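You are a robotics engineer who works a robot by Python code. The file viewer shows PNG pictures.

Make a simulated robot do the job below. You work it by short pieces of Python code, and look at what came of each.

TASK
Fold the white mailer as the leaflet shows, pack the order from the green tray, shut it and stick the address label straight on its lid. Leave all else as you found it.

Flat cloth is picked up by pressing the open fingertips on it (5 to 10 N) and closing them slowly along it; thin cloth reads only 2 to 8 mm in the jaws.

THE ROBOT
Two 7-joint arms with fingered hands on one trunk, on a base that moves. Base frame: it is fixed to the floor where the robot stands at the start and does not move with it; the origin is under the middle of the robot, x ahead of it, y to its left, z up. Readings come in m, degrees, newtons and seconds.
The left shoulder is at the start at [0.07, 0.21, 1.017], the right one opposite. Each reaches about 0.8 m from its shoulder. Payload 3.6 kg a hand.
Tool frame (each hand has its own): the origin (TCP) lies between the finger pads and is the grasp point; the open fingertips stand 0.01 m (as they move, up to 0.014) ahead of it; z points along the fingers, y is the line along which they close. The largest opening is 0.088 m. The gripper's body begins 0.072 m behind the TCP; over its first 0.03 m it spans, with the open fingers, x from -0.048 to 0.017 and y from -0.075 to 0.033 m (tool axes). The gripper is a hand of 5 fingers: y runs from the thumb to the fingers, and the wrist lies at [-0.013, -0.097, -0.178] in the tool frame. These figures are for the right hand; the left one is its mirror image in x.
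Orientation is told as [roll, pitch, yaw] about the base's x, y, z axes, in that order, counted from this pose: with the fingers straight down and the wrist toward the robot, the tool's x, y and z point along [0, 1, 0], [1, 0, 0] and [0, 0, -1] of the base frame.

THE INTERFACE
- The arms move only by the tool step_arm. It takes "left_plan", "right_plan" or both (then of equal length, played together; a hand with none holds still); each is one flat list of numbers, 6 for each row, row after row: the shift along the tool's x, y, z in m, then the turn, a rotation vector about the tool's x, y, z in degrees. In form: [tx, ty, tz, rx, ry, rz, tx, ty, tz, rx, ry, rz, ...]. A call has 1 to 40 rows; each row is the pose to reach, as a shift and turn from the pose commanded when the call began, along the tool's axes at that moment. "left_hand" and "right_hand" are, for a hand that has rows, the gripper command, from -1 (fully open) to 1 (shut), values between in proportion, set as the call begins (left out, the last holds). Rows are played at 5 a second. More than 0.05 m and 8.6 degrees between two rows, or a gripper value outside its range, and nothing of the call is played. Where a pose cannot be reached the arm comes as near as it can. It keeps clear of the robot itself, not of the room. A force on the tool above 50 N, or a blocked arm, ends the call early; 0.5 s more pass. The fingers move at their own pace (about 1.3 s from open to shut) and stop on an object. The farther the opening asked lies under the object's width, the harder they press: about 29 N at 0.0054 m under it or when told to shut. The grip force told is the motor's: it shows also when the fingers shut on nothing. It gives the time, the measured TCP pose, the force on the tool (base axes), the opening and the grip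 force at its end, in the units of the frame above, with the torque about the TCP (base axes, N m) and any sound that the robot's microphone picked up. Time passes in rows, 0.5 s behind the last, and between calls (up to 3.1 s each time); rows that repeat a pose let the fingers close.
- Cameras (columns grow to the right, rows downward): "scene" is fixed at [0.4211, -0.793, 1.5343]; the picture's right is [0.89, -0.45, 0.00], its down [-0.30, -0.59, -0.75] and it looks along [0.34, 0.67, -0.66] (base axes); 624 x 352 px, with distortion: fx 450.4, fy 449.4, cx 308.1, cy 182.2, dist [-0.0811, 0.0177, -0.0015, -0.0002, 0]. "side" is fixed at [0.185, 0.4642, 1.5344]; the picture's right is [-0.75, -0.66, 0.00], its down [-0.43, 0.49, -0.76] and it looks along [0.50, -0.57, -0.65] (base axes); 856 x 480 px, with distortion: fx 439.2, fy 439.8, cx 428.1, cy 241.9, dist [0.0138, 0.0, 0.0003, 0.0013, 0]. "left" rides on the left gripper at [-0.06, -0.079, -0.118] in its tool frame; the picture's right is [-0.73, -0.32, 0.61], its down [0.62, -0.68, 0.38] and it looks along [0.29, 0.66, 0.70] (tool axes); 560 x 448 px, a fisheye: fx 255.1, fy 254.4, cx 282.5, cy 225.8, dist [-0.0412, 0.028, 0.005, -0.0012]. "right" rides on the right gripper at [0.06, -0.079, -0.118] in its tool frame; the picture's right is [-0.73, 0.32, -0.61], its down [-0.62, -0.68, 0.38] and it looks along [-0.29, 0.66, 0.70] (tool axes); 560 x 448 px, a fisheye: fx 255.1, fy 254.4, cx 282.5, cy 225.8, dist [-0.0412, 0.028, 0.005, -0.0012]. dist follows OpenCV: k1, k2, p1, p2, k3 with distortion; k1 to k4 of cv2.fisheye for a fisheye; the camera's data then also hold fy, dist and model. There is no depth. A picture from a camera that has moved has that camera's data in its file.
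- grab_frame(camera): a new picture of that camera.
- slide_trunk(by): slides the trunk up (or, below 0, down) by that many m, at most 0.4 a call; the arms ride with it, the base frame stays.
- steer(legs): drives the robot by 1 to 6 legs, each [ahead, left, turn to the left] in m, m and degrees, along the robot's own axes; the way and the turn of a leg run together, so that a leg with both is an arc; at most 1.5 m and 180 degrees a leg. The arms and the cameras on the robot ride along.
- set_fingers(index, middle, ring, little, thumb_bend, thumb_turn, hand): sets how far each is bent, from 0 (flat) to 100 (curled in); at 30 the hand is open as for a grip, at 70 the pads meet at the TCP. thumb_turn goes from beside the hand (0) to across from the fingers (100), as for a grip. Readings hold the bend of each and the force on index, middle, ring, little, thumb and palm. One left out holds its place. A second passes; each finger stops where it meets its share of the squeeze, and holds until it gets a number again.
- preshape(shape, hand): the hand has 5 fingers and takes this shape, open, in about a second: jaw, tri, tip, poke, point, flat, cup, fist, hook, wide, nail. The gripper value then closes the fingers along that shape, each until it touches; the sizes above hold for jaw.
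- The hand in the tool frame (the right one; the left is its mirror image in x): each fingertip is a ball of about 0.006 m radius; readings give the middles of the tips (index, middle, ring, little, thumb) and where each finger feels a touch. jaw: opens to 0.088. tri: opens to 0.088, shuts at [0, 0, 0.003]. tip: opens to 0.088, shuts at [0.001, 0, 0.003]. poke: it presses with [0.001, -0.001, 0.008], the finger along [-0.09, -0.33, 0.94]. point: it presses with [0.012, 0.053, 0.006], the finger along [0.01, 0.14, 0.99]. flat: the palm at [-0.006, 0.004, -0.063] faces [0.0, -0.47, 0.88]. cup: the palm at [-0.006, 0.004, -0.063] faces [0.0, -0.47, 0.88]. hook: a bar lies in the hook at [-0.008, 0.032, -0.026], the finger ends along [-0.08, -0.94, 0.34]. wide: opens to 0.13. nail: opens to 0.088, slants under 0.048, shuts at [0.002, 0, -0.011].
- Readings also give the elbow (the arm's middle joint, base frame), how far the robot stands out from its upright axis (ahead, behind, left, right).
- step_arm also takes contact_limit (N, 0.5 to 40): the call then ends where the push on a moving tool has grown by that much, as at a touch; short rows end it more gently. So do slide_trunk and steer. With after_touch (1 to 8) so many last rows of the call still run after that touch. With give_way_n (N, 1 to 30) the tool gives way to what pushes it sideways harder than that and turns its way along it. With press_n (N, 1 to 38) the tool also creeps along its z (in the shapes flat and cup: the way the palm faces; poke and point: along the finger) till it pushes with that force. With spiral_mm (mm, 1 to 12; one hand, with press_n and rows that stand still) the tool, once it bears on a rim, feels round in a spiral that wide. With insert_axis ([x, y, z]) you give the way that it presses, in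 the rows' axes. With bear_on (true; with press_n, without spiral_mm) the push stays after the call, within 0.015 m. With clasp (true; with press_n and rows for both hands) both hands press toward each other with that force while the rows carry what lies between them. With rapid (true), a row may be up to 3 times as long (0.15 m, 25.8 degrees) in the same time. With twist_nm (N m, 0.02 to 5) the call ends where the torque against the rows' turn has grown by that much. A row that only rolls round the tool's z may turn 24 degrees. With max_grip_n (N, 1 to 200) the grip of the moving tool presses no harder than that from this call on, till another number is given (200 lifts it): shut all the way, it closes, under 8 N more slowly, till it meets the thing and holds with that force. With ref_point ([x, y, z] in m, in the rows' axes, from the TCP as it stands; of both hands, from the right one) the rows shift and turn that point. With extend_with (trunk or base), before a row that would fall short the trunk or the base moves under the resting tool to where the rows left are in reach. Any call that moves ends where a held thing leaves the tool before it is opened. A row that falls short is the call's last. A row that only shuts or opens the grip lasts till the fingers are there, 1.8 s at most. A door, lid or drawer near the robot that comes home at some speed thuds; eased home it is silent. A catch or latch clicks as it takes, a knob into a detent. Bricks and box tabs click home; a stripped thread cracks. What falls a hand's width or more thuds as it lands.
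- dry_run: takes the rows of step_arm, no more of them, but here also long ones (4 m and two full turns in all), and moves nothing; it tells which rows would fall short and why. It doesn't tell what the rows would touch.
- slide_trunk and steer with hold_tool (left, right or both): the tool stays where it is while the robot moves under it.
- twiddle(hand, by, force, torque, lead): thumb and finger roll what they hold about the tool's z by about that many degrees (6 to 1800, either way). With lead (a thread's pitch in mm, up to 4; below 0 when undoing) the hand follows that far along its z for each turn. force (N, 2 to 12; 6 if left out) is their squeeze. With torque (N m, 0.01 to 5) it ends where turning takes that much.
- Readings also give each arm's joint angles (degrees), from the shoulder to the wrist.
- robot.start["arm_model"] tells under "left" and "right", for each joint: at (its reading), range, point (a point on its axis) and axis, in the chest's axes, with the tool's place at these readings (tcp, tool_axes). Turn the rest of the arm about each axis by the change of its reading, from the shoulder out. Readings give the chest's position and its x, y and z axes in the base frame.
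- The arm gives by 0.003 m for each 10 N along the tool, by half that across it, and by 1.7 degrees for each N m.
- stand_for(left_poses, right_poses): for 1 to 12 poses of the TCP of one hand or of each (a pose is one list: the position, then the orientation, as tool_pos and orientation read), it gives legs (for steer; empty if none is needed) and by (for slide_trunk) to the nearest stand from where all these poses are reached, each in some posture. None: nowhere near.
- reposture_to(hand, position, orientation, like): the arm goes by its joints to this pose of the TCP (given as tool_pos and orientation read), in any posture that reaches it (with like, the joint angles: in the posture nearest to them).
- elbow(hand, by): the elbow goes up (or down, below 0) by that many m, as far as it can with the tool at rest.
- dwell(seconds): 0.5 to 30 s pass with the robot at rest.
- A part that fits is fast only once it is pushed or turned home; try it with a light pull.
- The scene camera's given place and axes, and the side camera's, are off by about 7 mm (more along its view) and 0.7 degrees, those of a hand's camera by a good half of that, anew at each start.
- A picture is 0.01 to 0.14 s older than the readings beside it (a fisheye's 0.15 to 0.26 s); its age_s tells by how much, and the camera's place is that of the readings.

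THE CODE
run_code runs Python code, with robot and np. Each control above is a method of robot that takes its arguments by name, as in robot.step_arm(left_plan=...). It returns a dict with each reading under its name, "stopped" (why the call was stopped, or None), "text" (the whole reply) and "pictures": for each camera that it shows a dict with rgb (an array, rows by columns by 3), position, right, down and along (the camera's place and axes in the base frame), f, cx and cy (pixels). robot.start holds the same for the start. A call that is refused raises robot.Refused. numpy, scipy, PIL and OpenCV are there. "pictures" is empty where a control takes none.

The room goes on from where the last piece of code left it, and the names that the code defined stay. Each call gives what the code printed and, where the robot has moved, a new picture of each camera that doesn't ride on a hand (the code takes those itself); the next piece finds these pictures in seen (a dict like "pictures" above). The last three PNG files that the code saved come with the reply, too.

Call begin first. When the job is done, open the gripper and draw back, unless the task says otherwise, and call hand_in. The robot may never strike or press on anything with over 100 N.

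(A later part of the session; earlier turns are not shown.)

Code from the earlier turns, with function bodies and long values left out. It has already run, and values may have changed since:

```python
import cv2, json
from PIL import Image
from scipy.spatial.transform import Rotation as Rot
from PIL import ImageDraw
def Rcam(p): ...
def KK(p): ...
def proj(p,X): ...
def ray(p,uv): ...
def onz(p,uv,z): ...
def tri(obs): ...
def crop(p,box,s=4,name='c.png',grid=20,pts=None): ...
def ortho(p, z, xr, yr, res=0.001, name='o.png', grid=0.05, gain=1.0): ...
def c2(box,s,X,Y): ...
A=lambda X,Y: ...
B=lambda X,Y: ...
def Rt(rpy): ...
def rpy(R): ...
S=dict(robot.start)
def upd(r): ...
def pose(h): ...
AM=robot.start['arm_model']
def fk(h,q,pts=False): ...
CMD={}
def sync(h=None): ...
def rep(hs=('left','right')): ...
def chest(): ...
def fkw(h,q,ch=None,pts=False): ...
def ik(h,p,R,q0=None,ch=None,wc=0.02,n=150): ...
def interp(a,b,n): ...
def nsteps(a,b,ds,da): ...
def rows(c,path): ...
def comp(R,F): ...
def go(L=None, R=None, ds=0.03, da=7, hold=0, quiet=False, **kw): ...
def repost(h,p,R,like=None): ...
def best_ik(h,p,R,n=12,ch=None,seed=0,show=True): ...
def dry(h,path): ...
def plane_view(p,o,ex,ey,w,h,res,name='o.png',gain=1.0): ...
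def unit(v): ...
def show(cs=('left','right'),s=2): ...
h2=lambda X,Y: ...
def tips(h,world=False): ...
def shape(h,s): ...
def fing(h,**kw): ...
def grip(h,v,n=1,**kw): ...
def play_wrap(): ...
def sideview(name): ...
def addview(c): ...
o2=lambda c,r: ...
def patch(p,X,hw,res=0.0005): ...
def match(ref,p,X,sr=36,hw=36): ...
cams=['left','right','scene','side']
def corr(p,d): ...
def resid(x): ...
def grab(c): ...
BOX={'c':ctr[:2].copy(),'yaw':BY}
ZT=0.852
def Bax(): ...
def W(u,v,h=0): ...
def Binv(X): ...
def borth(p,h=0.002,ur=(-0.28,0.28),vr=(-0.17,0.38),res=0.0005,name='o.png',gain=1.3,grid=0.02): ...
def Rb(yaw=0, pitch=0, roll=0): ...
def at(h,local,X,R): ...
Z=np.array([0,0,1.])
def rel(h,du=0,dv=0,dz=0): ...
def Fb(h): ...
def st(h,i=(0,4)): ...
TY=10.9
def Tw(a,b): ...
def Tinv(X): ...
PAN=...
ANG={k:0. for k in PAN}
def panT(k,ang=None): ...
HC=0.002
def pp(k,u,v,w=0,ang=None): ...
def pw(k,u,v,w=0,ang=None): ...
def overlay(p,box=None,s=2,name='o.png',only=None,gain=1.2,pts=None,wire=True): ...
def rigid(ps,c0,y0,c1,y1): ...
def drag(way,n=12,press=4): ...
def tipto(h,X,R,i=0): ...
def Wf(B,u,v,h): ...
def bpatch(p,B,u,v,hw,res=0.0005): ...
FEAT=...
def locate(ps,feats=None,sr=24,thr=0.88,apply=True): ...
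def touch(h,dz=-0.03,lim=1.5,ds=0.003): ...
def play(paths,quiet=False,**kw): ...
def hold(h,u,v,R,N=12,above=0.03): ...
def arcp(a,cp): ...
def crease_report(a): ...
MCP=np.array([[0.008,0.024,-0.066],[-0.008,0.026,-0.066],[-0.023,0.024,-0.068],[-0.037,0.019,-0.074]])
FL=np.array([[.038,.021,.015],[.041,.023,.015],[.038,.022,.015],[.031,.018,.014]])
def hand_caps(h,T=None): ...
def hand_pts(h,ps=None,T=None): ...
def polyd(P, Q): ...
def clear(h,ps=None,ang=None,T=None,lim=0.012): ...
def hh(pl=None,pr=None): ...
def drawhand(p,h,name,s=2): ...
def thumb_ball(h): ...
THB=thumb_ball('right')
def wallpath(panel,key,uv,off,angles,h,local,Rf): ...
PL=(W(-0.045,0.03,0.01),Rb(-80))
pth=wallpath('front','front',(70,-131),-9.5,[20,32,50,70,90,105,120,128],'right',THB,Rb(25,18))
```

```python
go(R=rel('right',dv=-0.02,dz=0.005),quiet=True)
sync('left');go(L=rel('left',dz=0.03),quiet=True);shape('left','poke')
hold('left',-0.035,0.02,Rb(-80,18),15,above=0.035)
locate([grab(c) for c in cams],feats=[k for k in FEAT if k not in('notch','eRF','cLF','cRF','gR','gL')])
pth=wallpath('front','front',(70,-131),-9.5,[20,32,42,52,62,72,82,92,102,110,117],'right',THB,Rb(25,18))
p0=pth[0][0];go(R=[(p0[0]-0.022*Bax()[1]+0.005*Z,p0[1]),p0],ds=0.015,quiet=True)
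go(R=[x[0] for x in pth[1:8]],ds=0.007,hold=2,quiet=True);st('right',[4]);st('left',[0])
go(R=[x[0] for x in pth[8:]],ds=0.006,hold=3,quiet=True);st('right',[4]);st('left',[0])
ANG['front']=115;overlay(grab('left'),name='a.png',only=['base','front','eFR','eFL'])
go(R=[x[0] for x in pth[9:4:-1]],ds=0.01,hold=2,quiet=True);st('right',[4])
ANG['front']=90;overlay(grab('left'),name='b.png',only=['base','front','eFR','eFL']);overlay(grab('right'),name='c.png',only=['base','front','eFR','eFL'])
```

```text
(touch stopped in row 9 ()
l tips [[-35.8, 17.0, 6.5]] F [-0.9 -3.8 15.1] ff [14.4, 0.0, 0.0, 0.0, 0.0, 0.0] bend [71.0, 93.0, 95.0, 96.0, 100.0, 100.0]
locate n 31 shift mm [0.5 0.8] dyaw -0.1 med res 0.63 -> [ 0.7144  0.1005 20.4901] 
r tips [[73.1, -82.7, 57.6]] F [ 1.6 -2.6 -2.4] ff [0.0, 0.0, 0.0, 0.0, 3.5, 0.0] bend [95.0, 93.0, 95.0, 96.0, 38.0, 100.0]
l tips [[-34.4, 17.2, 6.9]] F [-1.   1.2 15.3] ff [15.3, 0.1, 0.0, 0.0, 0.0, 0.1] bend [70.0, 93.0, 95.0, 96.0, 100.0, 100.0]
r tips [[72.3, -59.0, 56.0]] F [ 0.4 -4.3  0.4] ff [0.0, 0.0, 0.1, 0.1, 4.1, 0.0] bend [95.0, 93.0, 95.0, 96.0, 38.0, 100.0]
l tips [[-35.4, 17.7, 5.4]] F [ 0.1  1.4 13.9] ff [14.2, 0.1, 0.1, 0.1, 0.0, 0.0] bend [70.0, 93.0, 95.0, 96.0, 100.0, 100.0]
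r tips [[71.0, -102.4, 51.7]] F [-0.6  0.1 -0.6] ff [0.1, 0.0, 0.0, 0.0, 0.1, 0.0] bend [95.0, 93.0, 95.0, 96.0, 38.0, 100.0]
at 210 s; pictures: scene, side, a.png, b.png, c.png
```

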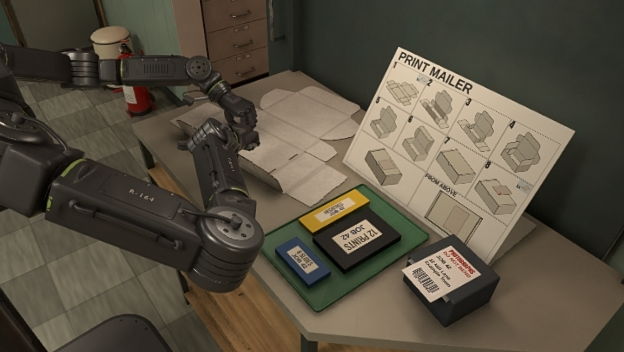

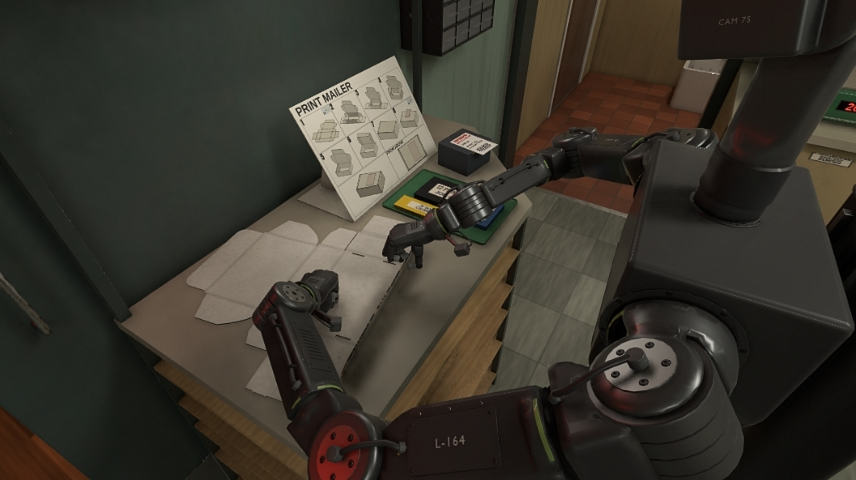

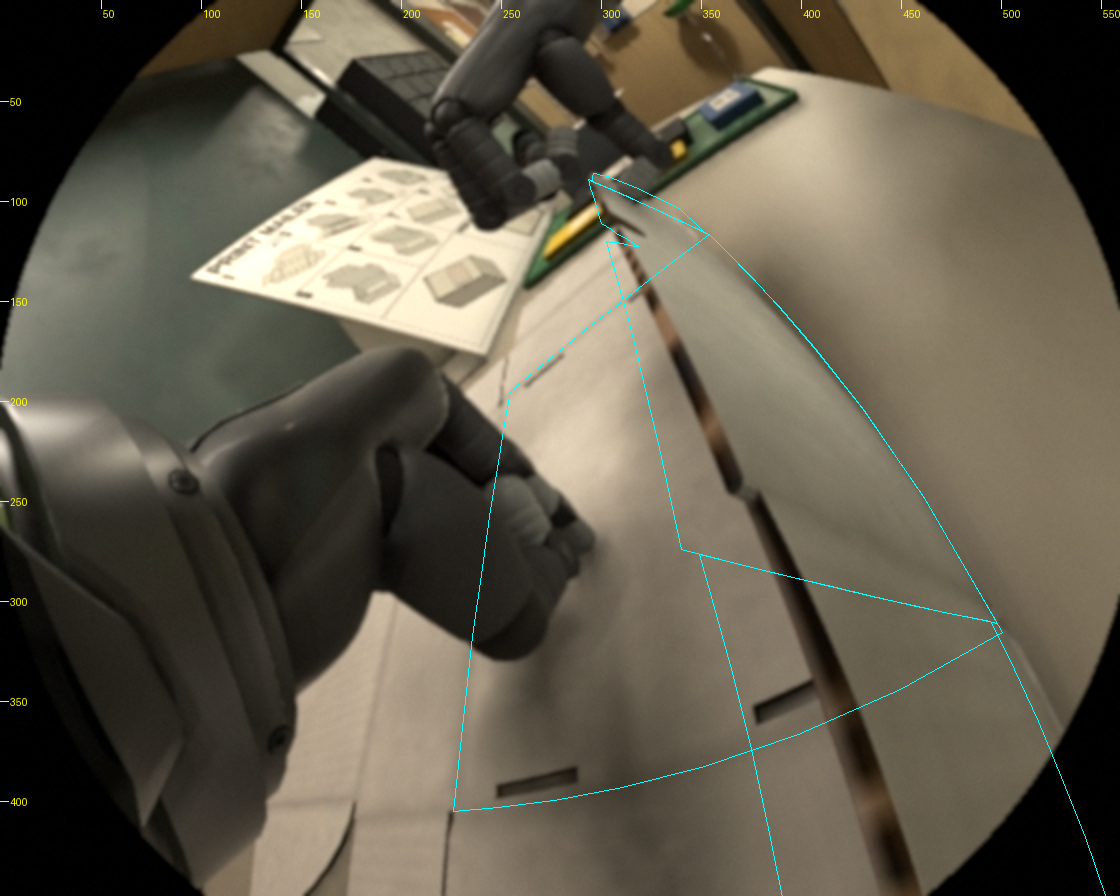

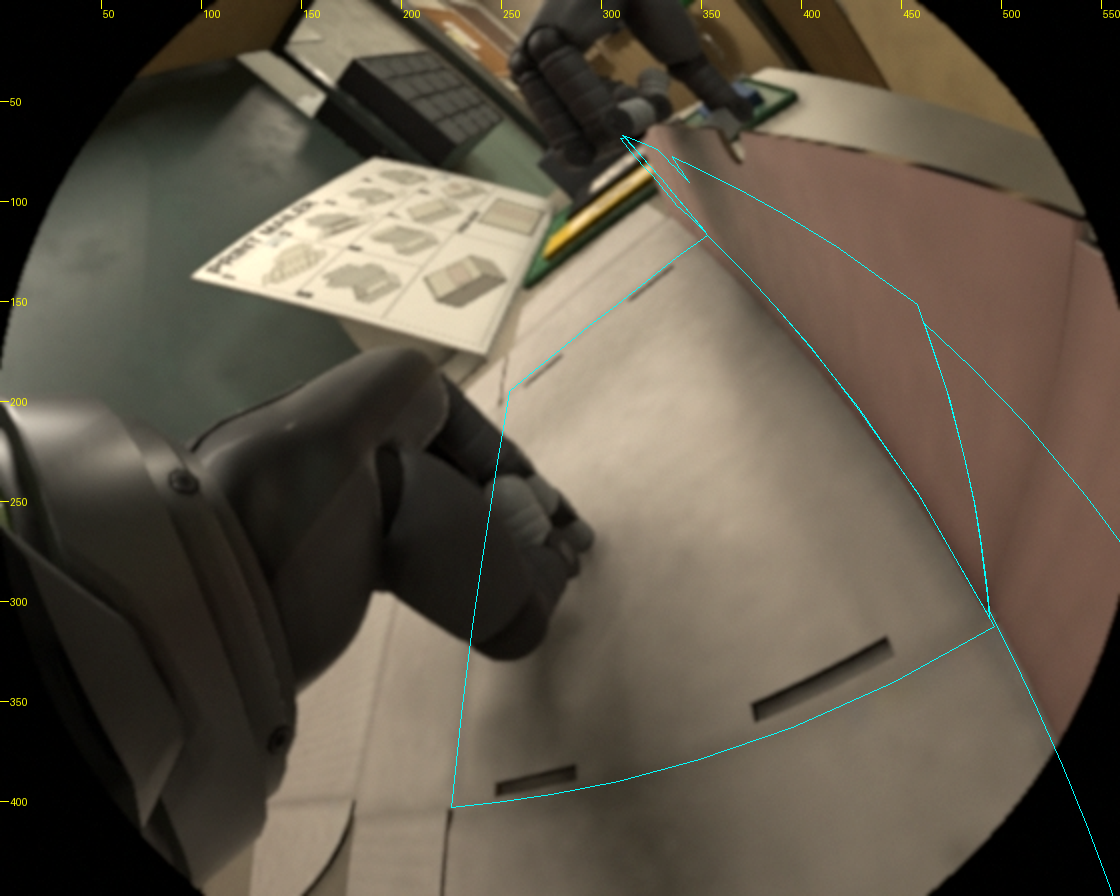

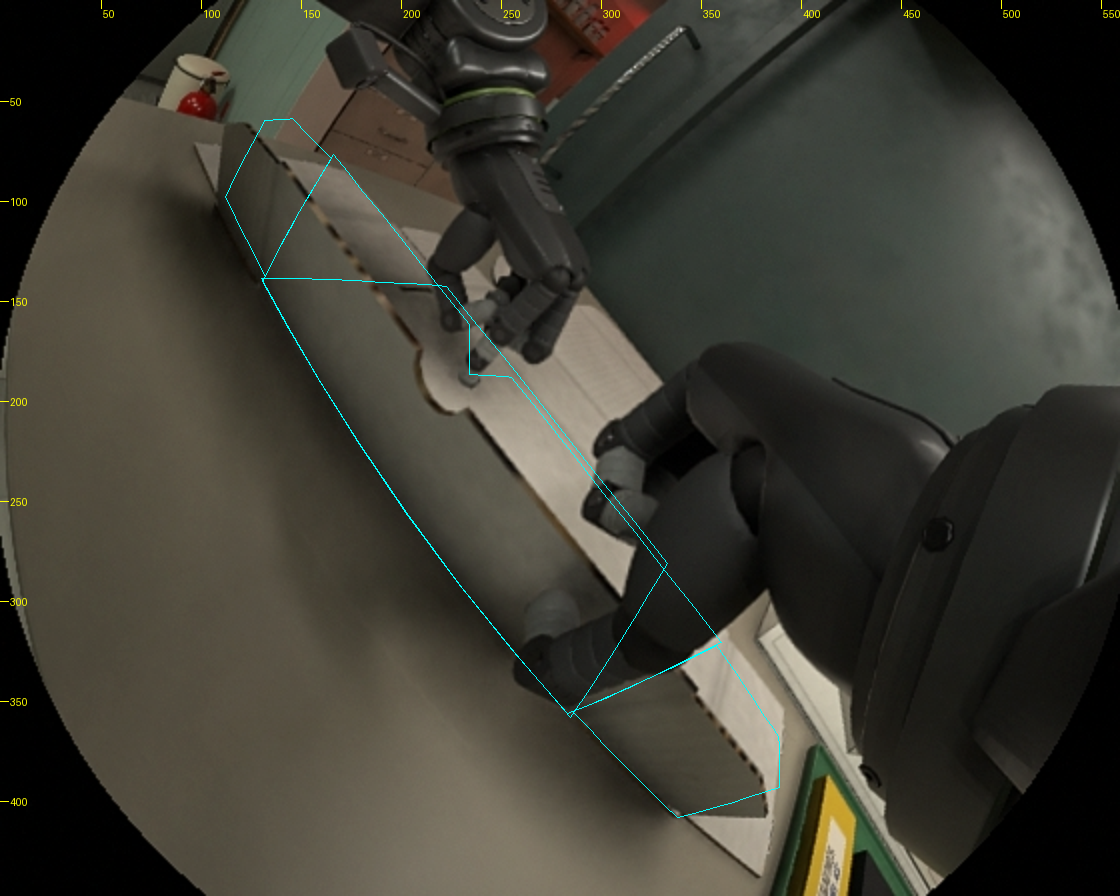

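```python
FREE={'front':[[(-110,-142),(-12,-142)],[(12,-142),(110,-142)]],'tuck':[[(99,288),(99,335),(85,350),(-85,350),(-99,335),(-99,288)]]}
for s,n in((1,'R'),(-1,'L')):
    FREE['eF'+n]=[PAN['eF'+n][2][1:]];FREE['eB'+n]=[PAN['eB'+n][2][1:]];FREE['wing'+n]=[PAN['wing'+n][2]]
    FREE['side'+n]=[[(s*118,-74),(s*184,-74)],[(s*118,74),(s*184,74)]];FREE['in'+n]=[PAN['in'+n][2]]
def gradim(p,sg=1.0):
    g=cv2.GaussianBlur(np.log(cv2.cvtColor(p['rgb'],cv2.COLOR_RGB2GRAY).astype(np.float32)+25),(0,0),sg)
    gx=cv2.Sobel(g,cv2.CV_32F,1,0)/8;gy=cv2.Sobel(g,cv2.CV_32F,0,1)/8
    return [cv2.GaussianBlur(a,(0,0),1.0) for a in(gx*gx,gx*gy,gy*gy)]
def escore(ps,Gs,panels,ang):
    tot=0;n=0
    for k in panels:
        R,t=panT(k,ang)
        for pl in FREE[k]:
            Q=np.vstack([np.linspace(pl[i],pl[i+1],max(2,int(np.linalg.norm(np.subtract(pl[i],pl[i+1]))/3))) for i in range(len(pl)-1)])
            Xb=np.c_[Q,np.full(len(Q),-0.8)]/1000@R.T+t;X=Wf(BOX,Xb[:,0],Xb[:,1],0)+np.outer(Xb[:,2]+HC,Z)
            for p,G in zip(ps,Gs):
                uv=proj(p,X).astype(np.float32);d=np.gradient(uv,axis=0);d/=np.linalg.norm(d,axis=1,keepdims=True)+1e-9
                a,b,c=[cv2.remap(g,uv[:,:1],uv[:,1:],cv2.INTER_LINEAR).ravel() for g in G]
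                v=np.sqrt(np.maximum(a*d[:,1]**2-2*b*d[:,0]*d[:,1]+c*d[:,0]**2,0))-np.sqrt(np.maximum(a*d[:,0]**2+2*b*d[:,0]*d[:,1]+c*d[:,1]**2,0))
                tot+=np.clip(v,0,0.04).sum();n+=len(v)
    return tot/n
def est(key,ps,lo,hi,panels=None,apply=True):
    Gs=[gradim(p) for p in ps];A=np.arange(lo,hi,0.5);sc=[]
    for a in A:
        an=dict(ANG);an[key]=a;sc.append(escore(ps,Gs,panels or [key],an))
    sc=np.array(sc);i=sc.argmax();m=sc.copy();m[max(0,i-10):i+11]=0
    print(key,A[i],'score',round(sc[i]*1000,1),'next',A[m.argmax()],round(m.max()*1000,1))
    if apply:ANG[key]=A[i]
    return A[i]
def allp(): return [grab(c) for c in cams]
ps=allp()
for p in ps: est('front',[p],50,110,['front','eFR','eFL'])
pth=wallpath('front','front',(70,-129),-9.5,[72,82,92,102,112,120,127,132],'right',THB,Rb(25,18))
print(clear('right',*pth[-1]),clear('left',None,pth[-1][1]))
go(R=[x[0] for x in pth],ds=0.008,hold=3,quiet=True);st('right',[4]);st('left',[0])
est('front',allp(),100,140,['front','eFR','eFL'])
go(R=[x[0] for x in pth[::-1]],ds=0.012,hold=2,quiet=True)
ps=allp();est('front',ps,70,110,['front','eFR','eFL']);overlay(ps[1],name='a.png',only=['base','front','eFR','eFL'])
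```

```text
front 76.5 score 14.2 next 68.0 11.1
front 71.5 score 26.1 next 50.0 18.9
front 74.5 score 22.6 next 57.0 21.3
front 74.0 score 29.1 next 68.0 27.7
{'front/t3': 1} {'base/i3': -2, 'table/i3': 0, 'base/t2': 10, 'base/t3': 10, 'base/i2': 11}
r tips [[70.3, -46.1, 47.8]] F [-0.8 -4.8  2.8] ff [0.1, 0.1, 0.0, 0.1, 4.7, 0.0] bend [95.0, 93.0, 95.0, 96.0, 38.0, 100.0]
l tips [[-36.5, 18.8, 5.4]] F [-3.9  0.3 15.7] ff [14.9, 0.0, 0.0, 0.0, 0.1, 0.0] bend [68.0, 93.0, 95.0, 96.0, 100.0, 100.0]
front 126.0 score 16.9 next 131.5 15.4
front 84.5 score 22.0 next 90.0 17.7
at 216 s; pictures: scene, side, a.png
```

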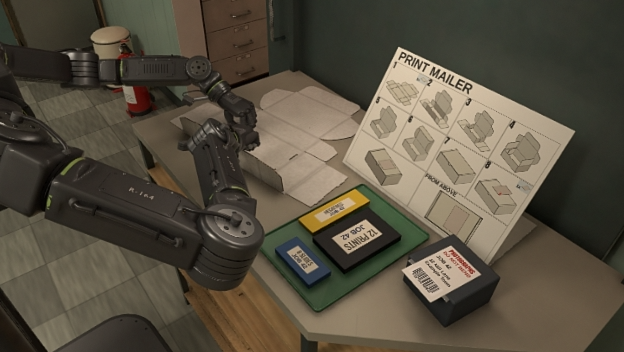

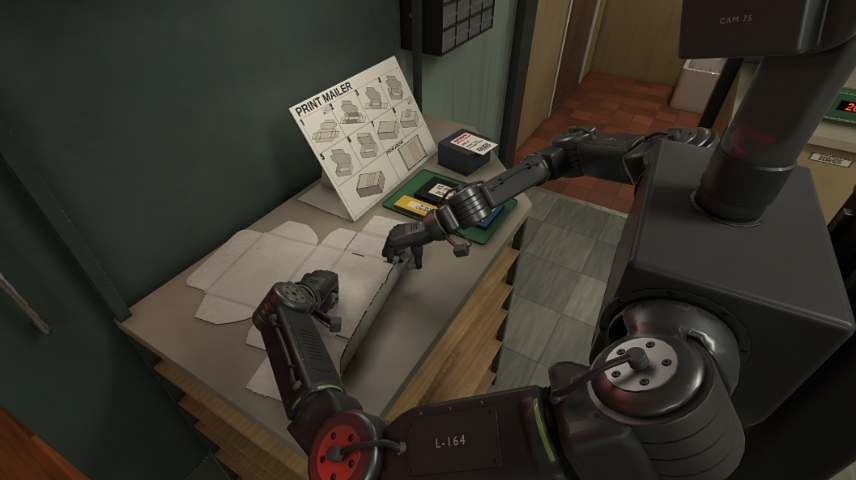

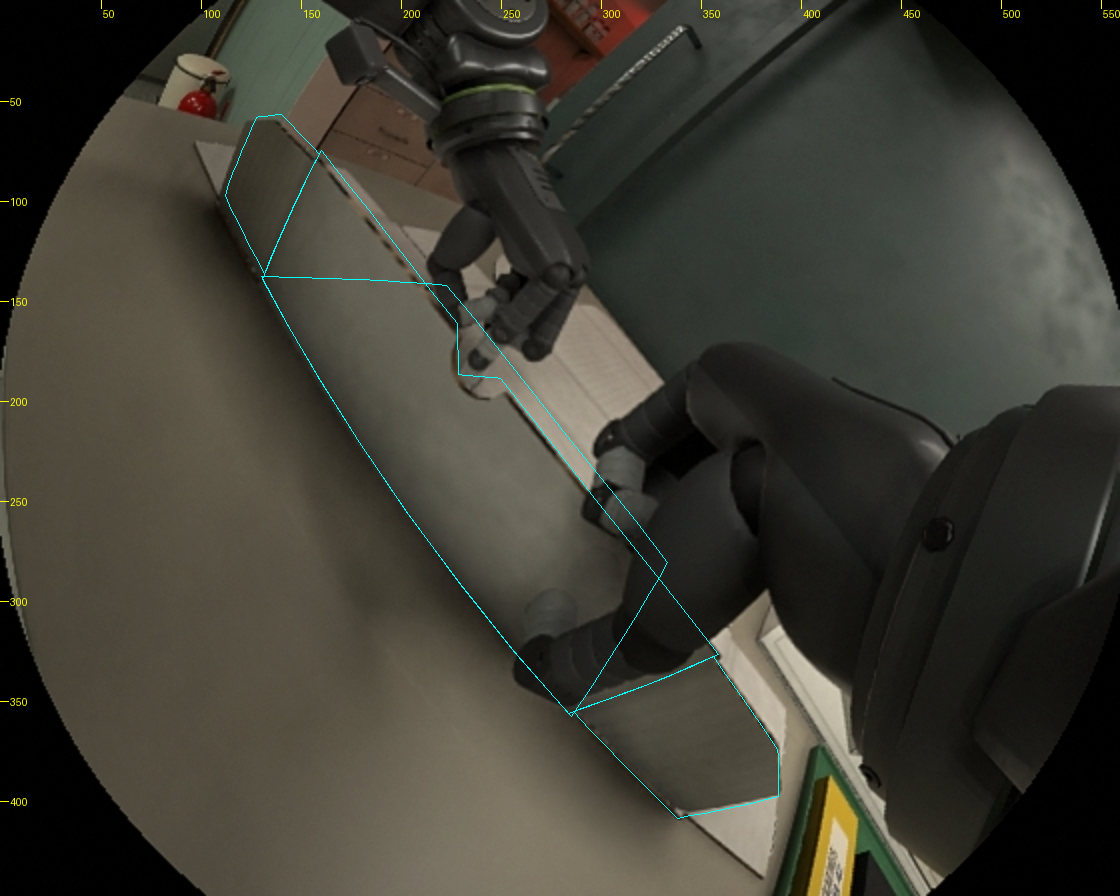

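```python
pth=wallpath('front','front',(70,-128),-9.5,[72,82,92,102,112,120,127,134,140],'right',THB,Rb(25,14))
print(clear('right',*pth[-1]),clear('left',None,pth[-1][1]),hh(None,pth[-1][0]))
go(R=[x[0] for x in pth],ds=0.008,hold=8,quiet=True);st('right',[4]);st('left',[0])
est('front',allp(),100,145,['front','eFR','eFL'])
go(R=[x[0] for x in pth[::-1]],ds=0.012,hold=2,quiet=True)
est('front',allp(),70,110,['front','eFR','eFL']);upd(robot.dwell(seconds=15))
ps=allp();est('front',ps,70,110,['front','eFR','eFL']);overlay(ps[1],name='a.png',only=['base','front','eFR','eFL'])
```

```text
{'front/t3': 0} {'base/i3': -3, 'table/i3': -1, 'base/t2': 9, 'base/t3': 10, 'base/i2': 11} (70, 'i1', 'i1')
r tips [[70.7, -41.1, 42.9]] F [-0.4 -5.   3.4] ff [0.0, 0.0, 0.1, 0.1, 4.8, 0.0] bend [95.0, 93.0, 95.0, 96.0, 38.0, 100.0]
l tips [[-36.4, 18.9, 5.4]] F [-3.4  0.5 14.2] ff [14.6, 0.0, 0.0, 0.0, 0.0, 0.0] bend [67.0, 93.0, 95.0, 96.0, 100.0, 100.0]
front 135.0 score 14.3 next 129.5 13.8
front 100.5 score 20.8 next 106.0 16.3
front 100.5 score 21.1 next 106.0 16.9
at 238 s; pictures: scene, side, a.png
```

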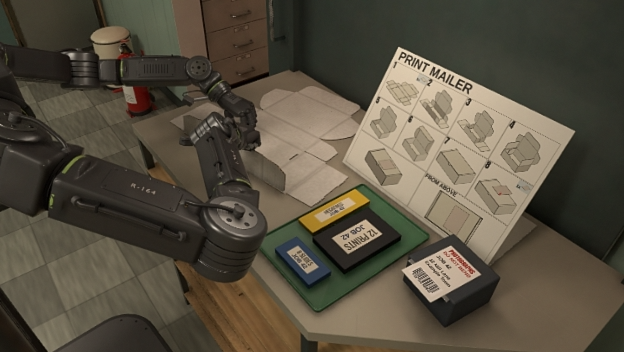

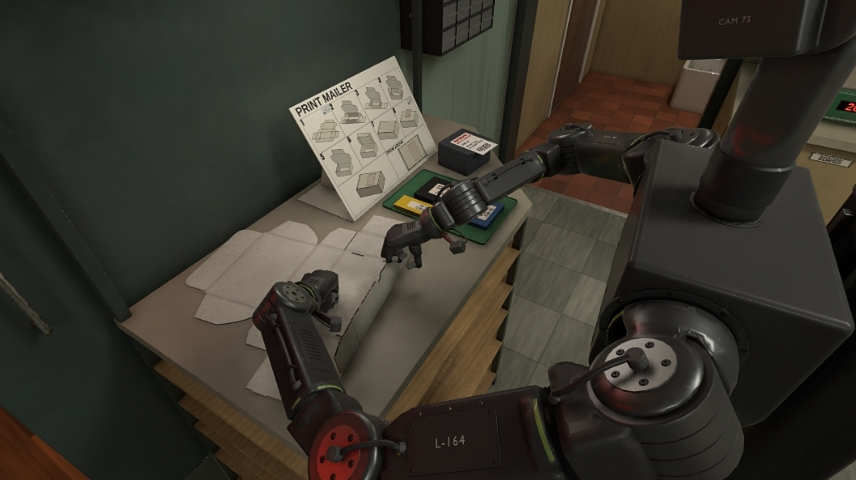

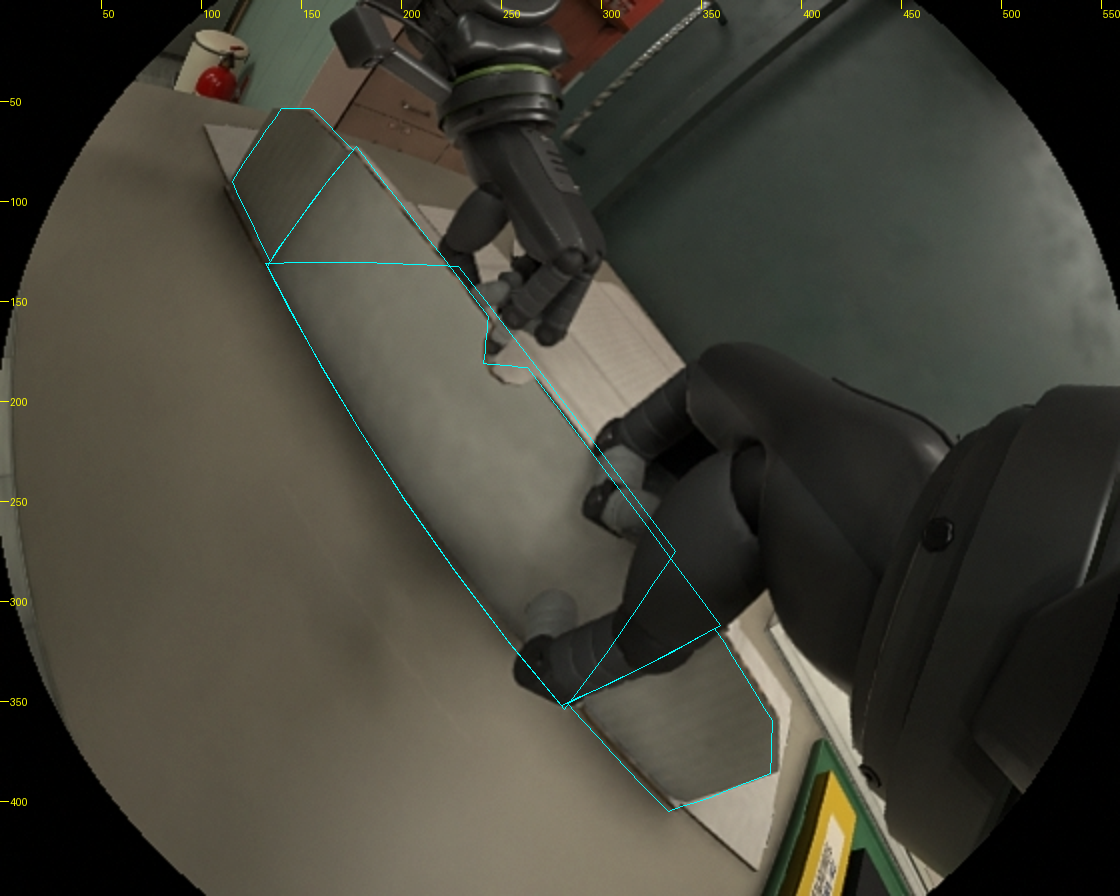

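```python
FB=[k for k in FEAT if k not in('notch','eRF','cLF','cRF','gR','gL')]
go(R=[rel('right',dv=-0.015),rel('right',dv=-0.015,dz=0.05)],quiet=True)
sync('left');go(L=rel('left',dz=0.08),hold=2,quiet=True)
ps=allp();locate(ps,FB);est('front',ps,70,110,['front','eFR','eFL'])
overlay(ps[1],name='a.png');overlay(ps[0],name='b.png')
```

```text
locate n 26 shift mm [ 4.  -1.8] dyaw 1.7 med res 0.73 -> [ 0.7184  0.0987 22.1878] 
front 94.5 score 24.7 next 100.0 17.5
at 241 s; pictures: scene, side, a.png, b.png
```

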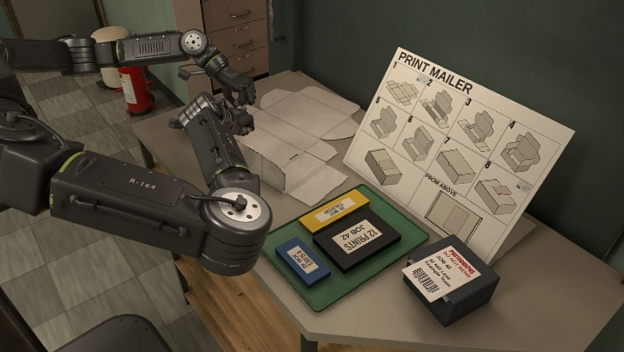

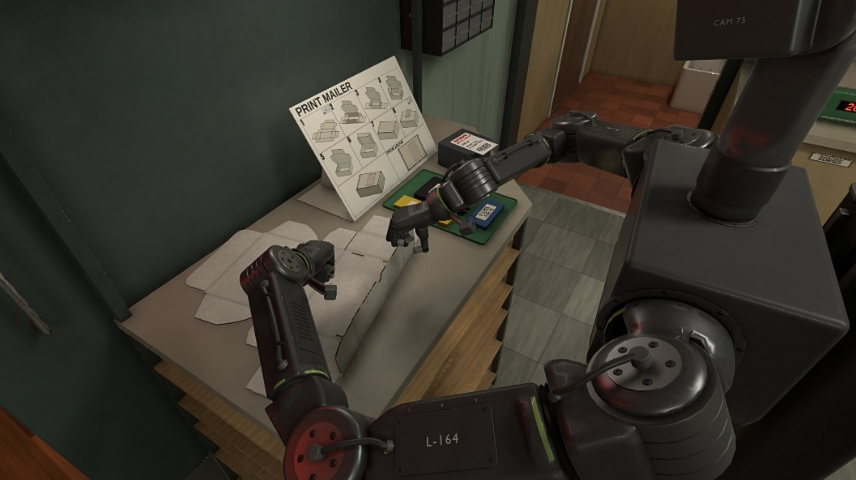

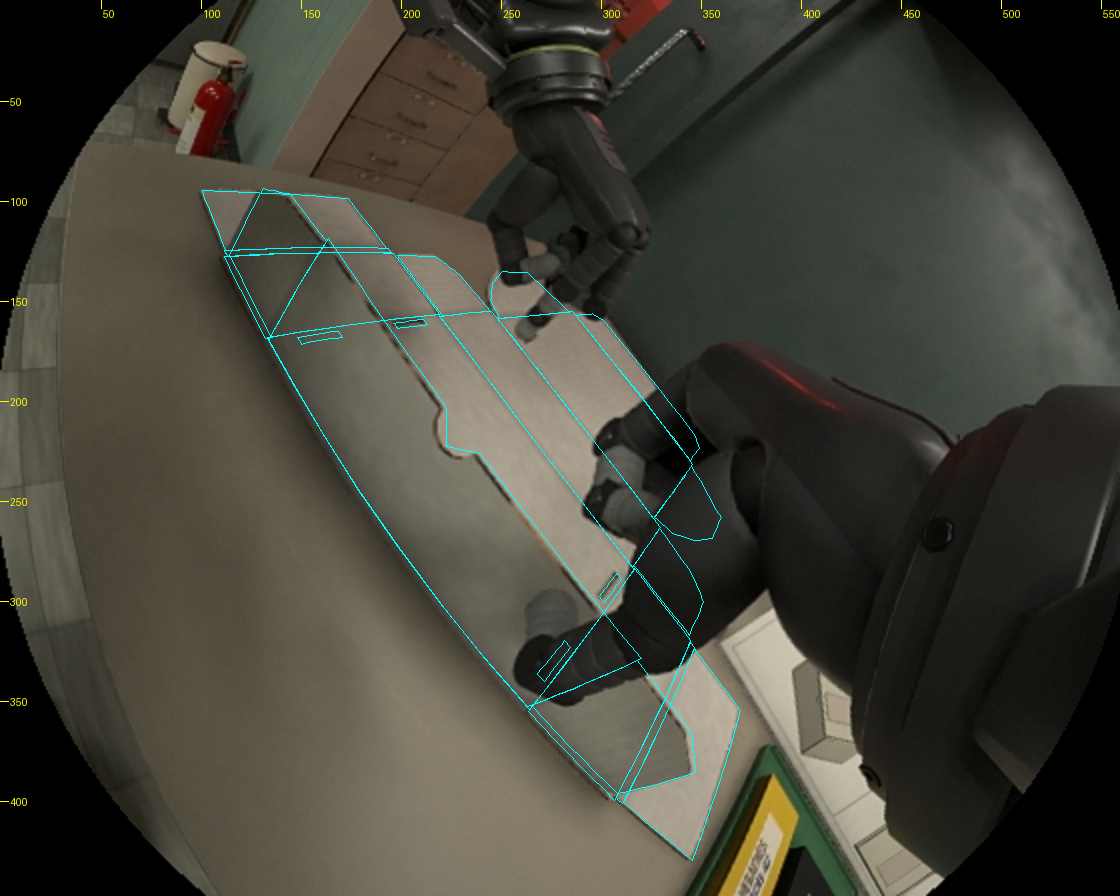

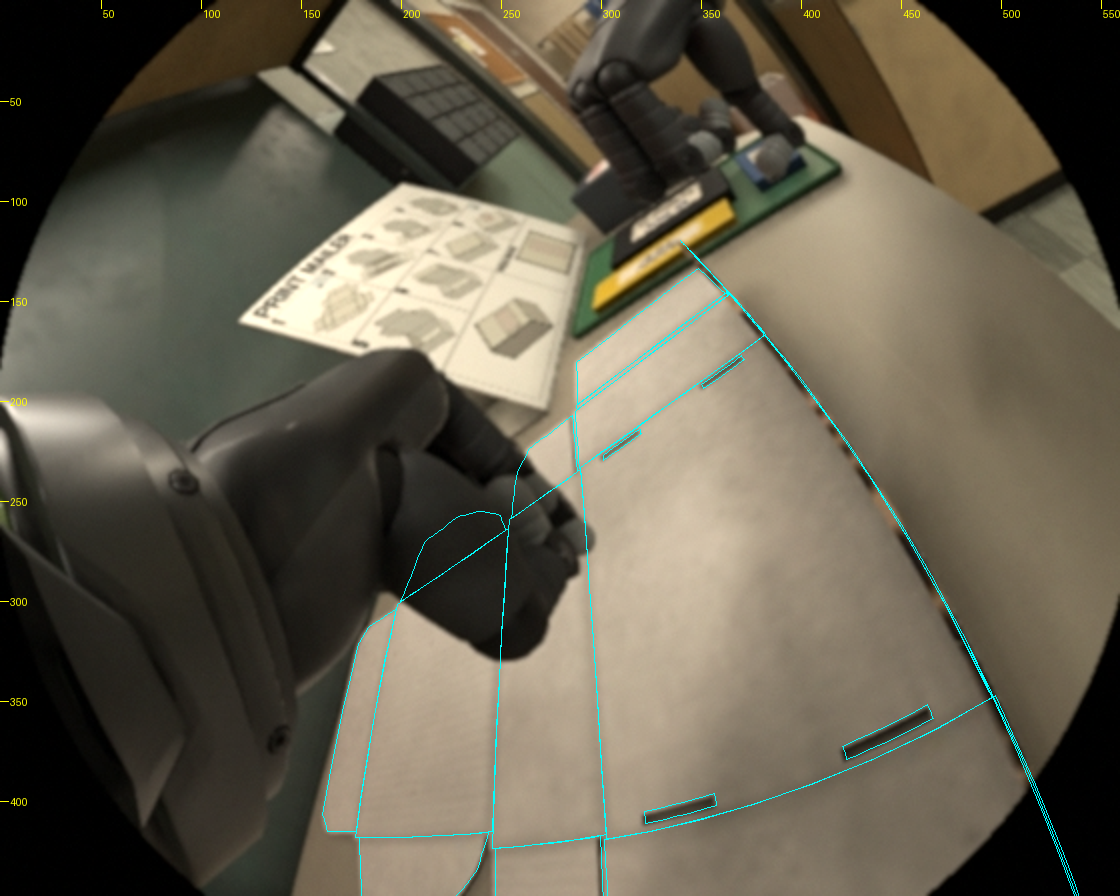

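```python
def mkch(a,b,hd,z): return np.r_[Tw(a,b),z],Rot.from_euler('z',hd,degrees=True).as_matrix()
print(Tinv(np.array(S['chest position'])),S['chest position'],Tinv(BOX['c']))
FLAT_L=np.array([[-0.01,0.0781,-0.0174],[0.0081,0.0845,-0.0119],[0.0265,0.0797,-0.0173],[0.046,0.0613,-0.0279],[-0.0344,0.0477,-0.0386]])
def Rdir(f_w,n_w,f_t=(0,0.744,0.668)):
    # rotation that maps tool finger direction f_t to f_w and the pad normal to n_w
    f_t=unit(f_t);n_t=np.array([0,-f_t[2],f_t[1]]);n_t=unit(n_t-f_t*(n_t@f_t));f_w=unit(f_w);n_w=unit(np.array(n_w)-f_w*(np.array(n_w)@f_w))
    return np.c_[f_w,n_w,np.cross(f_w,n_w)]@np.c_[f_t,n_t,np.cross(f_t,n_t)].T
def backpose(a,u,incl=15,rollk=1.0,r=128,skew=0):
    U,V=Bax();an=dict(ANG);an['back']=a;t=np.radians(a);n=-V*np.sin(t)+Z*np.cos(t);al=V*np.cos(t)+Z*np.sin(t)
    f=U*np.cos(np.radians(incl))+n*np.sin(np.radians(incl))+al*np.tan(np.radians(skew));t2=np.radians(a*rollk)
    return at('left',FLAT_L[1],pw('back',u,r,-8,an),Rdir(f,-V*np.sin(t2)+Z*np.cos(t2))),an
def track(h,path,ch,q0=None):
    o=best_ik(h,*path[0],ch=ch,show=False,n=10) if q0 is None else [(0,q0,0)]
    rg=np.array(AM[h]['range']);mid=rg.mean(1);hw=(rg[:,1]-rg[:,0])/2;best=None
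    for m,q,el in o[:4]:
        Q=[];worst=0;em=0
        for ps in path:
            q,e,a,el=ik(h,*ps,q0=q,ch=ch,n=60);Q.append(q);worst=max(worst,np.abs((q-mid)/hw).max());em=max(em,e+a*0.003)
        if best is None or (em>0.004,worst+em)<(best[0]>0.004,best[1]+best[0]): best=(em,worst,np.array(Q))
    return best
sv=dict(BOX);BOX.update(c=Tw(0.08,0.13),yaw=TY)
path=[backpose(a,u)[0] for a,u in[(-10,-100),(20,-100),(45,-90),(70,-60),(100,-50),(130,-50)]]
for chs in [(0.317,-0.375,15,1.186),(0.12,-0.35,11,1.186),(0.12,-0.35,11,1.08),(0.0,-0.35,0,1.1),(0.05,-0.33,11,1.0),(-0.05,-0.33,-10,1.1)]:
    b=track('left',path,mkch(*chs));print(chs,None if b is None else (round(b[0],3),round(b[1],2),np.round(b[2][[0,2,5]]).astype(int).tolist()))
BOX.update(sv)
```

```text
[ 0.3184 -0.3719] [0.154, -0.031, 1.189] [0.2978 0.2068]
(0.317, -0.375, 15, 1.186) None
(0.12, -0.35, 11, 1.186) None
(0.12, -0.35, 11, 1.08) None
(0.0, -0.35, 0, 1.1) None
(0.05, -0.33, 11, 1.0) (np.float64(0.152), np.float64(1.0), [[51, 32, -55, 54, -4, 77, -97], [67, 26, -69, 35, -5, 81, -145], [51, 28, -31, 76, -58, 81, -172]])
(-0.05, -0.33, -10, 1.1) (np.float64(0.052), np.float64(1.0), [[51, 50, -93, 62, -142, -79, 47], [61, 49, -93, 59, -162, -81, 8], [104, 54, -142, 95, -163, -53, -76]])
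at 241 s; pictures: none, as the robot has not moved
```

```python
OBST={'tray':[(0.575,0.043),(0.79,0.043),(0.79,0.345),(0.575,0.345)],'leaf':[(0.487,0.35),(0.92,0.35),(0.92,0.55),(0.487,0.55)],'wall':[(-0.2,0.553),(1,0.553),(1,0.7),(-0.2,0.7)],'post':[(-0.01,0.525),(0.03,0.525),(0.03,0.6),(-0.01,0.6)]}
def boxclear(c,yaw):
    B={'c':c,'yaw':yaw};P=[]
    for k in PAN:
        q=np.array([pp(k,*x) for x in PAN[k][2]]);q=np.vstack([np.linspace(q[i],q[(i+1)%len(q)],6) for i in range(len(q))]);P.append(Wf(B,q[:,0],q[:,1],0))
    P=Tinv(np.vstack(P));return {k:round(polyd(v,P).min()*1000) for k,v in OBST.items()},np.round(Tinv(Wf(B,0,0.085,0)),3)
way=[(BOX['c'],BOX['yaw']),(Tw(0.26,0.18),18),(Tw(0.21,0.15),0),(Tw(0.18,0.13),-30),(Tw(0.17,0.11),-60),(Tw(0.17,0.09),TY-90)]
for c,y in way: print(y,boxclear(c,y))
pinch=(pw('front',-40,-124,-0.8),Rb(0,4))
lp=[rigid(pinch,BOX['c'],BOX['yaw'],c,y) for c,y in way]
for chs in [(0.317,-0.372,15,1.186),(0.25,-0.45,11,1.186),(0.25,-0.45,11,1.24),(0.25,-0.5,11,1.186)]:
    b=track('left',lp,mkch(*chs));print(chs,None if b is None else (round(b[0],3),round(b[1],2),np.round(b[2][[0,2,5]]).astype(int).tolist()))
FLAT_R=FLAT_L*[-1,1,1]
def backpose(a,u,incl=15,rollk=1.0,r=128,skew=0):
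    U,V=Bax();an=dict(ANG);an['back']=a;t=np.radians(a);n=-V*np.sin(t)+Z*np.cos(t);al=V*np.cos(t)+Z*np.sin(t)
    f=-U*np.cos(np.radians(incl))+n*np.sin(np.radians(incl))+al*np.tan(np.radians(skew));t2=np.radians(a*rollk)
    return at('right',FLAT_R[1],pw('back',u,r,-8,an),Rdir(f,-V*np.sin(t2)+Z*np.cos(t2))),an
sv=dict(BOX);BOX.update(c=Tw(0.17,0.08),yaw=TY-90)
path=[backpose(a,u)[0] for a,u in[(-10,100),(20,100),(45,90),(70,60),(100,50),(130,50)]]
hp=[(W(0,0,0.01),Rb(40,10))]
for chs in [(0.22,-0.5,11,1.186),(0.22,-0.56,11,1.186),(0.2,-0.56,11,1.1),(0.2,-0.62,11,1.1)]:
    b=track('right',path,mkch(*chs));print(chs,None if b is None else (round(b[0],3),round(b[1],2),np.round(b[2][[0,2,5]]).astype(int).tolist()))
    b=track('left',hp,mkch(*chs));print('   hold',None if b is None else (round(b[0],3),round(b[1],2),np.round(b[2][0]).astype(int).tolist()))
BOX.update(sv)
```

```text
22.187782587351904 ({'tray': 12, 'leaf': 26, 'wall': -14, 'post': 105}, array([0.281, 0.29 ]))
18 ({'tray': 52, 'leaf': 67, 'wall': 15, 'post': 94}, array([0.249, 0.264]))
0 ({'tray': 100, 'leaf': 68, 'wall': 43, 'post': 113}, array([0.226, 0.233]))
-30 ({'tray': 101, 'leaf': 18, 'wall': 103, 'post': 175}, array([0.236, 0.194]))
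-60 ({'tray': 46, 'leaf': 47, 'wall': 178, 'post': 181}, array([0.25 , 0.138]))
-79.1 ({'tray': 55, 'leaf': 113, 'wall': 206, 'post': 192}, array([0.255, 0.09 ]))
(0.317, -0.372, 15, 1.186) (np.float64(0.0), np.float64(0.92), [[98, 15, -119, 107, 47, -74, 115], [81, 52, -103, 126, 33, -62, 77], [69, 49, -79, 83, 116, -67, -71]])
(0.25, -0.45, 11, 1.186) (np.float64(0.0), np.float64(0.89), [[91, 7, -112, 84, 50, -72, 102], [83, 39, -102, 110, 38, -61, 77], [72, 35, -77, 64, 114, -69, -72]])
(0.25, -0.45, 11, 1.24) (np.float64(0.0), np.float64(0.89), [[80, 7, -107, 79, 40, -72, 100], [72, 38, -98, 105, 30, -59, 75], [65, 32, -74, 58, 112, -67, -77]])
(0.25, -0.5, 11, 1.186) (np.float64(0.0), np.float64(0.95), [[86, 5, -105, 69, 49, -69, 90], [80, 35, -97, 97, 42, -57, 67], [75, 21, -75, 35, 115, -77, -84]])
(0.22, -0.5, 11, 1.186) (np.float64(0.0), np.float64(0.8), [[-7, 12, -45, 87, 54, 65, 136], [-9, 23, -42, 106, 57, 35, 83], [-10, -2, -30, 115, -19, -35, 65]])
   hold (np.float64(0.0), np.float64(0.5), [58, 34, -73, 87, 64, -40, 0])
(0.22, -0.56, 11, 1.186) (np.float64(0.0), np.float64(0.8), [[3, 10, -46, 79, 59, 63, 138], [1, 21, -43, 98, 61, 34, 85], [2, -1, -29, 105, -15, -35, 68]])
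   hold (np.float64(0.0), np.float64(0.49), [61, 25, -71, 67, 77, -40, -17])
(0.2, -0.56, 11, 1.1) (np.float64(0.0), np.float64(0.99), [[1, 18, -45, 102, -108, -56, -59], [5, 30, -44, 116, -88, -32, -121], [110, 7, -146, 118, -2, -73, -163]])
   hold (np.float64(0.0), np.float64(0.55), [72, 26, -76, 74, 78, -45, -7])
(0.2, -0.62, 11, 1.1) (np.float64(0.0), np.float64(0.99), [[11, 16, -46, 91, -104, -55, -56], [17, 29, -47, 105, -86, -32, -116], [108, 9, -145, 106, -4, -61, -164]])
   hold (np.float64(0.0), np.float64(0.6), [73, 13, -67, 47, 85, -48, -27])
at 241 s; pictures: none, as the robot has not moved
```

```python
go(L=(W(-0.04,-0.04,0.14),Rb(-20,10)),R=(W(0.2,-0.10,0.17),Rb(35,10)),quiet=True)
def drive_to(a,b,hd):
    x,y,h=S['robot x, y, heading'];d=Tw(a,b)-[x,y];t=np.radians(h);legs=[[float(d[0]*np.cos(t)+d[1]*np.sin(t)),float(-d[0]*np.sin(t)+d[1]*np.cos(t)),0]]
    if abs(hd-h)>0.7: legs.append([0,0,float(hd-h)])
    r=upd(robot.steer(legs=legs));sync();print(r['stopped'],S['robot x, y, heading'],Tinv(np.array(S['robot x, y, heading'][:2])))
drive_to(0.24,-0.46,11)
shape('left','jaw');grip('left',0.1)
pinch=(pw('front',-40,-124,-0.8),Rb(0,4))
go(L=(pinch[0]+0.06*Z,pinch[1]),R=(W(0.2,-0.10,0.17),Rb(45,10)),hold=2)
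ps=allp();locate(ps,FB);est('front',ps,70,110,['front','eFR','eFL']);overlay(ps[0],name='a.png')
```

```text
None [0.0518, 0.0296, 11.4] [ 0.2396 -0.4608]
L p [0.6365 0.1094 0.9654] o [-0.3, -4.0, 22.5] F [0.5, 0.2, -0.6] w 0.0393 g 0.0 ff [0.0, 0.0, 0.1, 0.0, 0.0, 0.0] q [89, 9, -98, 84, 48, -81, 93]
R p [ 0.6985 -0.1223  1.0224] o [-0.1, -9.9, 67.4] F [-0.5, 0.1, -0.1] w 0.021 g 0.0 ff [0.0, 0.0, 0.1, 0.1, 0.0, 0.0] q [76, 56, -68, 77, 110, -61, -44]
locate n 30 shift mm [-0.8  0.7] dyaw -0.01 med res 0.68 -> [ 0.7176  0.0995 22.177 ] 
front 96.0 score 20.0 next 90.5 15.2
at 250 s; pictures: scene, side, a.png
```

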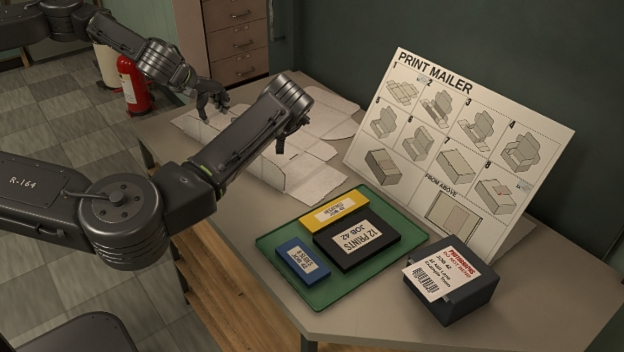

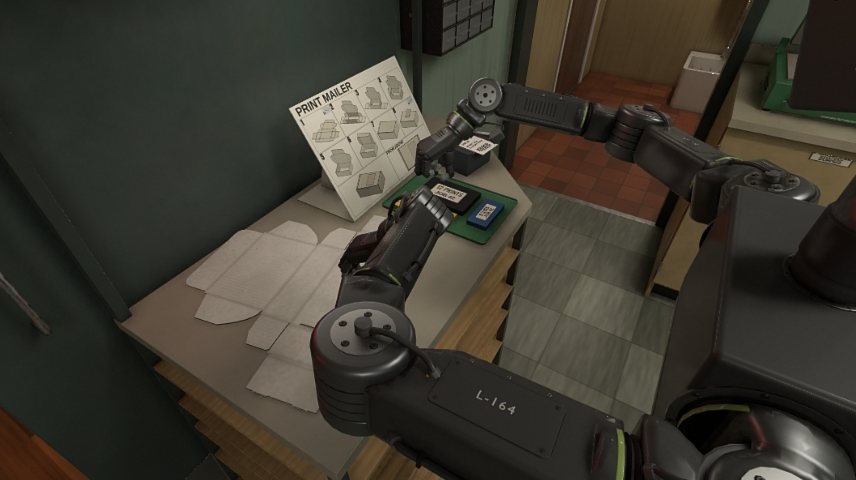

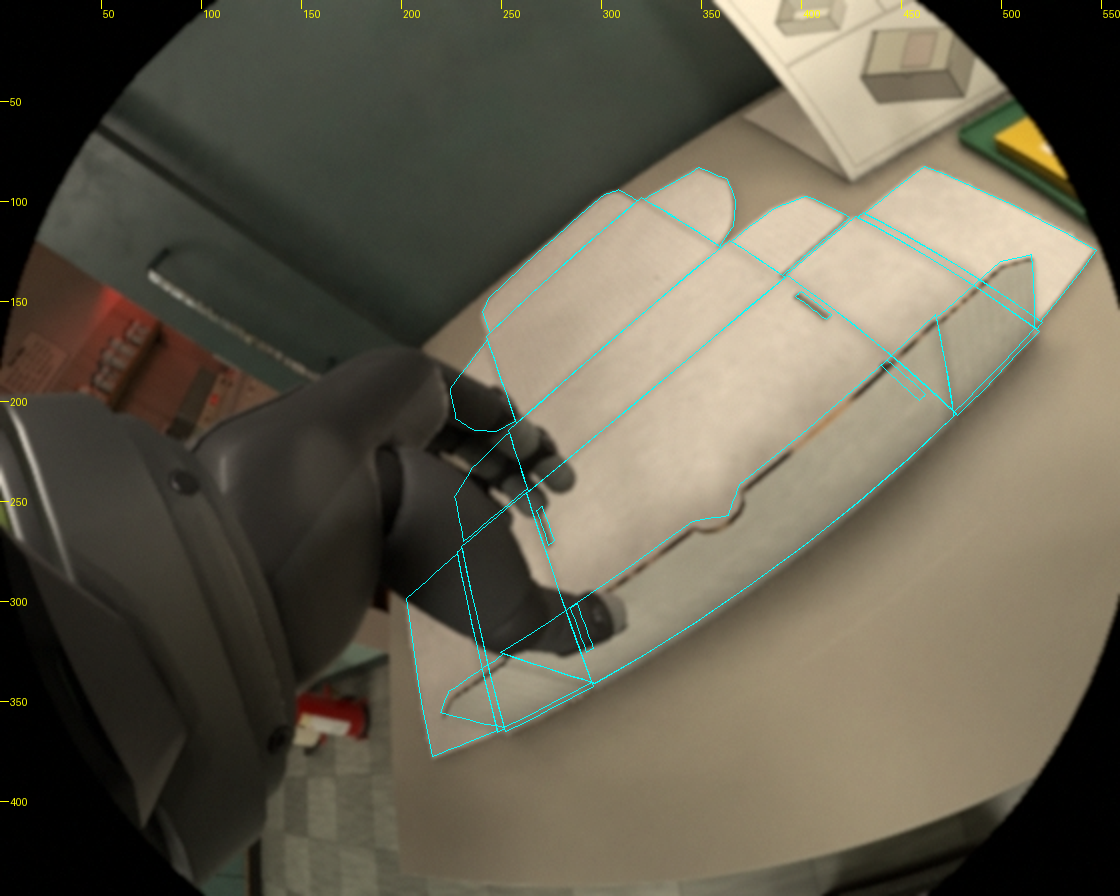

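```python
ANG['front']=94.5
pinch=(pw('front',-40,-124,-0.8),Rb(0,6))
print(clear('left',pinch))
go(L=pinch,ds=0.01,contact_limit=4)
grip('left',1,4,max_grip_n=14);rep(['left']);print(tips('left'))
def carry(h,way,ds=0.008,da=3):
    c0,y0=BOX['c'].copy(),BOX['yaw'];p0=CMD[h]
    wp=[];c,y=c0,y0
    for c1,y1 in way:
        n=max(1,int(np.ceil(abs(y1-y)/6)))
        for t in np.linspace(0,1,n+1)[1:]: wp.append(rigid(p0,c0,y0,c+(np.array(c1)-c)*t,y+(y1-y)*t))
        c,y=np.array(c1),y1
    r=go(**{h[0].upper():wp},ds=ds,da=da,hold=1)
    m=pose(h);dy=Rot.from_matrix(m[1]@p0[1].T).as_euler('zyx',degrees=True)[0];Q=Rot.from_euler('z',dy,degrees=True).as_matrix()
    if r['stopped']: BOX['yaw']=y0+dy;BOX['c']=(m[0]+Q@(np.r_[c0,0]-p0[0]))[:2]
    else: BOX['c'],BOX['yaw']=c,y
carry('left',[(Tw(0.26,0.18),20),(Tw(0.21,0.15),8)])
ps=allp();locate(ps,FB,sr=40);overlay(ps[0],name='a.png');overlay(ps[1],name='b.png')
```

```text
{}
L p [0.636  0.1081 0.9055] o [0.0, -5.9, 22.3] F [0.0, 0.6, -0.1] w 0.0393 g 0.1 ff [0.1, 0.0, 0.1, 0.1, 0.0, 0.0] q [87, 6, -109, 82, 44, -74, 102]
L p [0.6361 0.1081 0.9053] o [0.0, -5.9, 22.4] F [0.4, 1.0, -1.2] w 0.0 g 13.8 ff [10.8, 2.0, 1.5, 0.5, 14.6, 0.0] q [87, 6, -109, 82, 44, -74, 102]
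[[-0.0096  0.0014  0.003 ]
 [ 0.0095  0.0017  0.0032]
 [ 0.0232  0.001  -0.0002]
 [ 0.0361  0.001  -0.0101]
 [-0.0021 -0.0092  0.0021]]
L p [0.5706 0.2054 0.9058] o [0.0, -6.2, 8.1] F [-0.6, 0.0, 0.6] w 0.0 g 13.7 ff [8.4, 2.2, 1.7, 0.1, 12.1, 0.0] q [93, 30, -118, 108, 35, -62, 99]
locate failed []
at 260 s; pictures: scene, side, a.png, b.png
```

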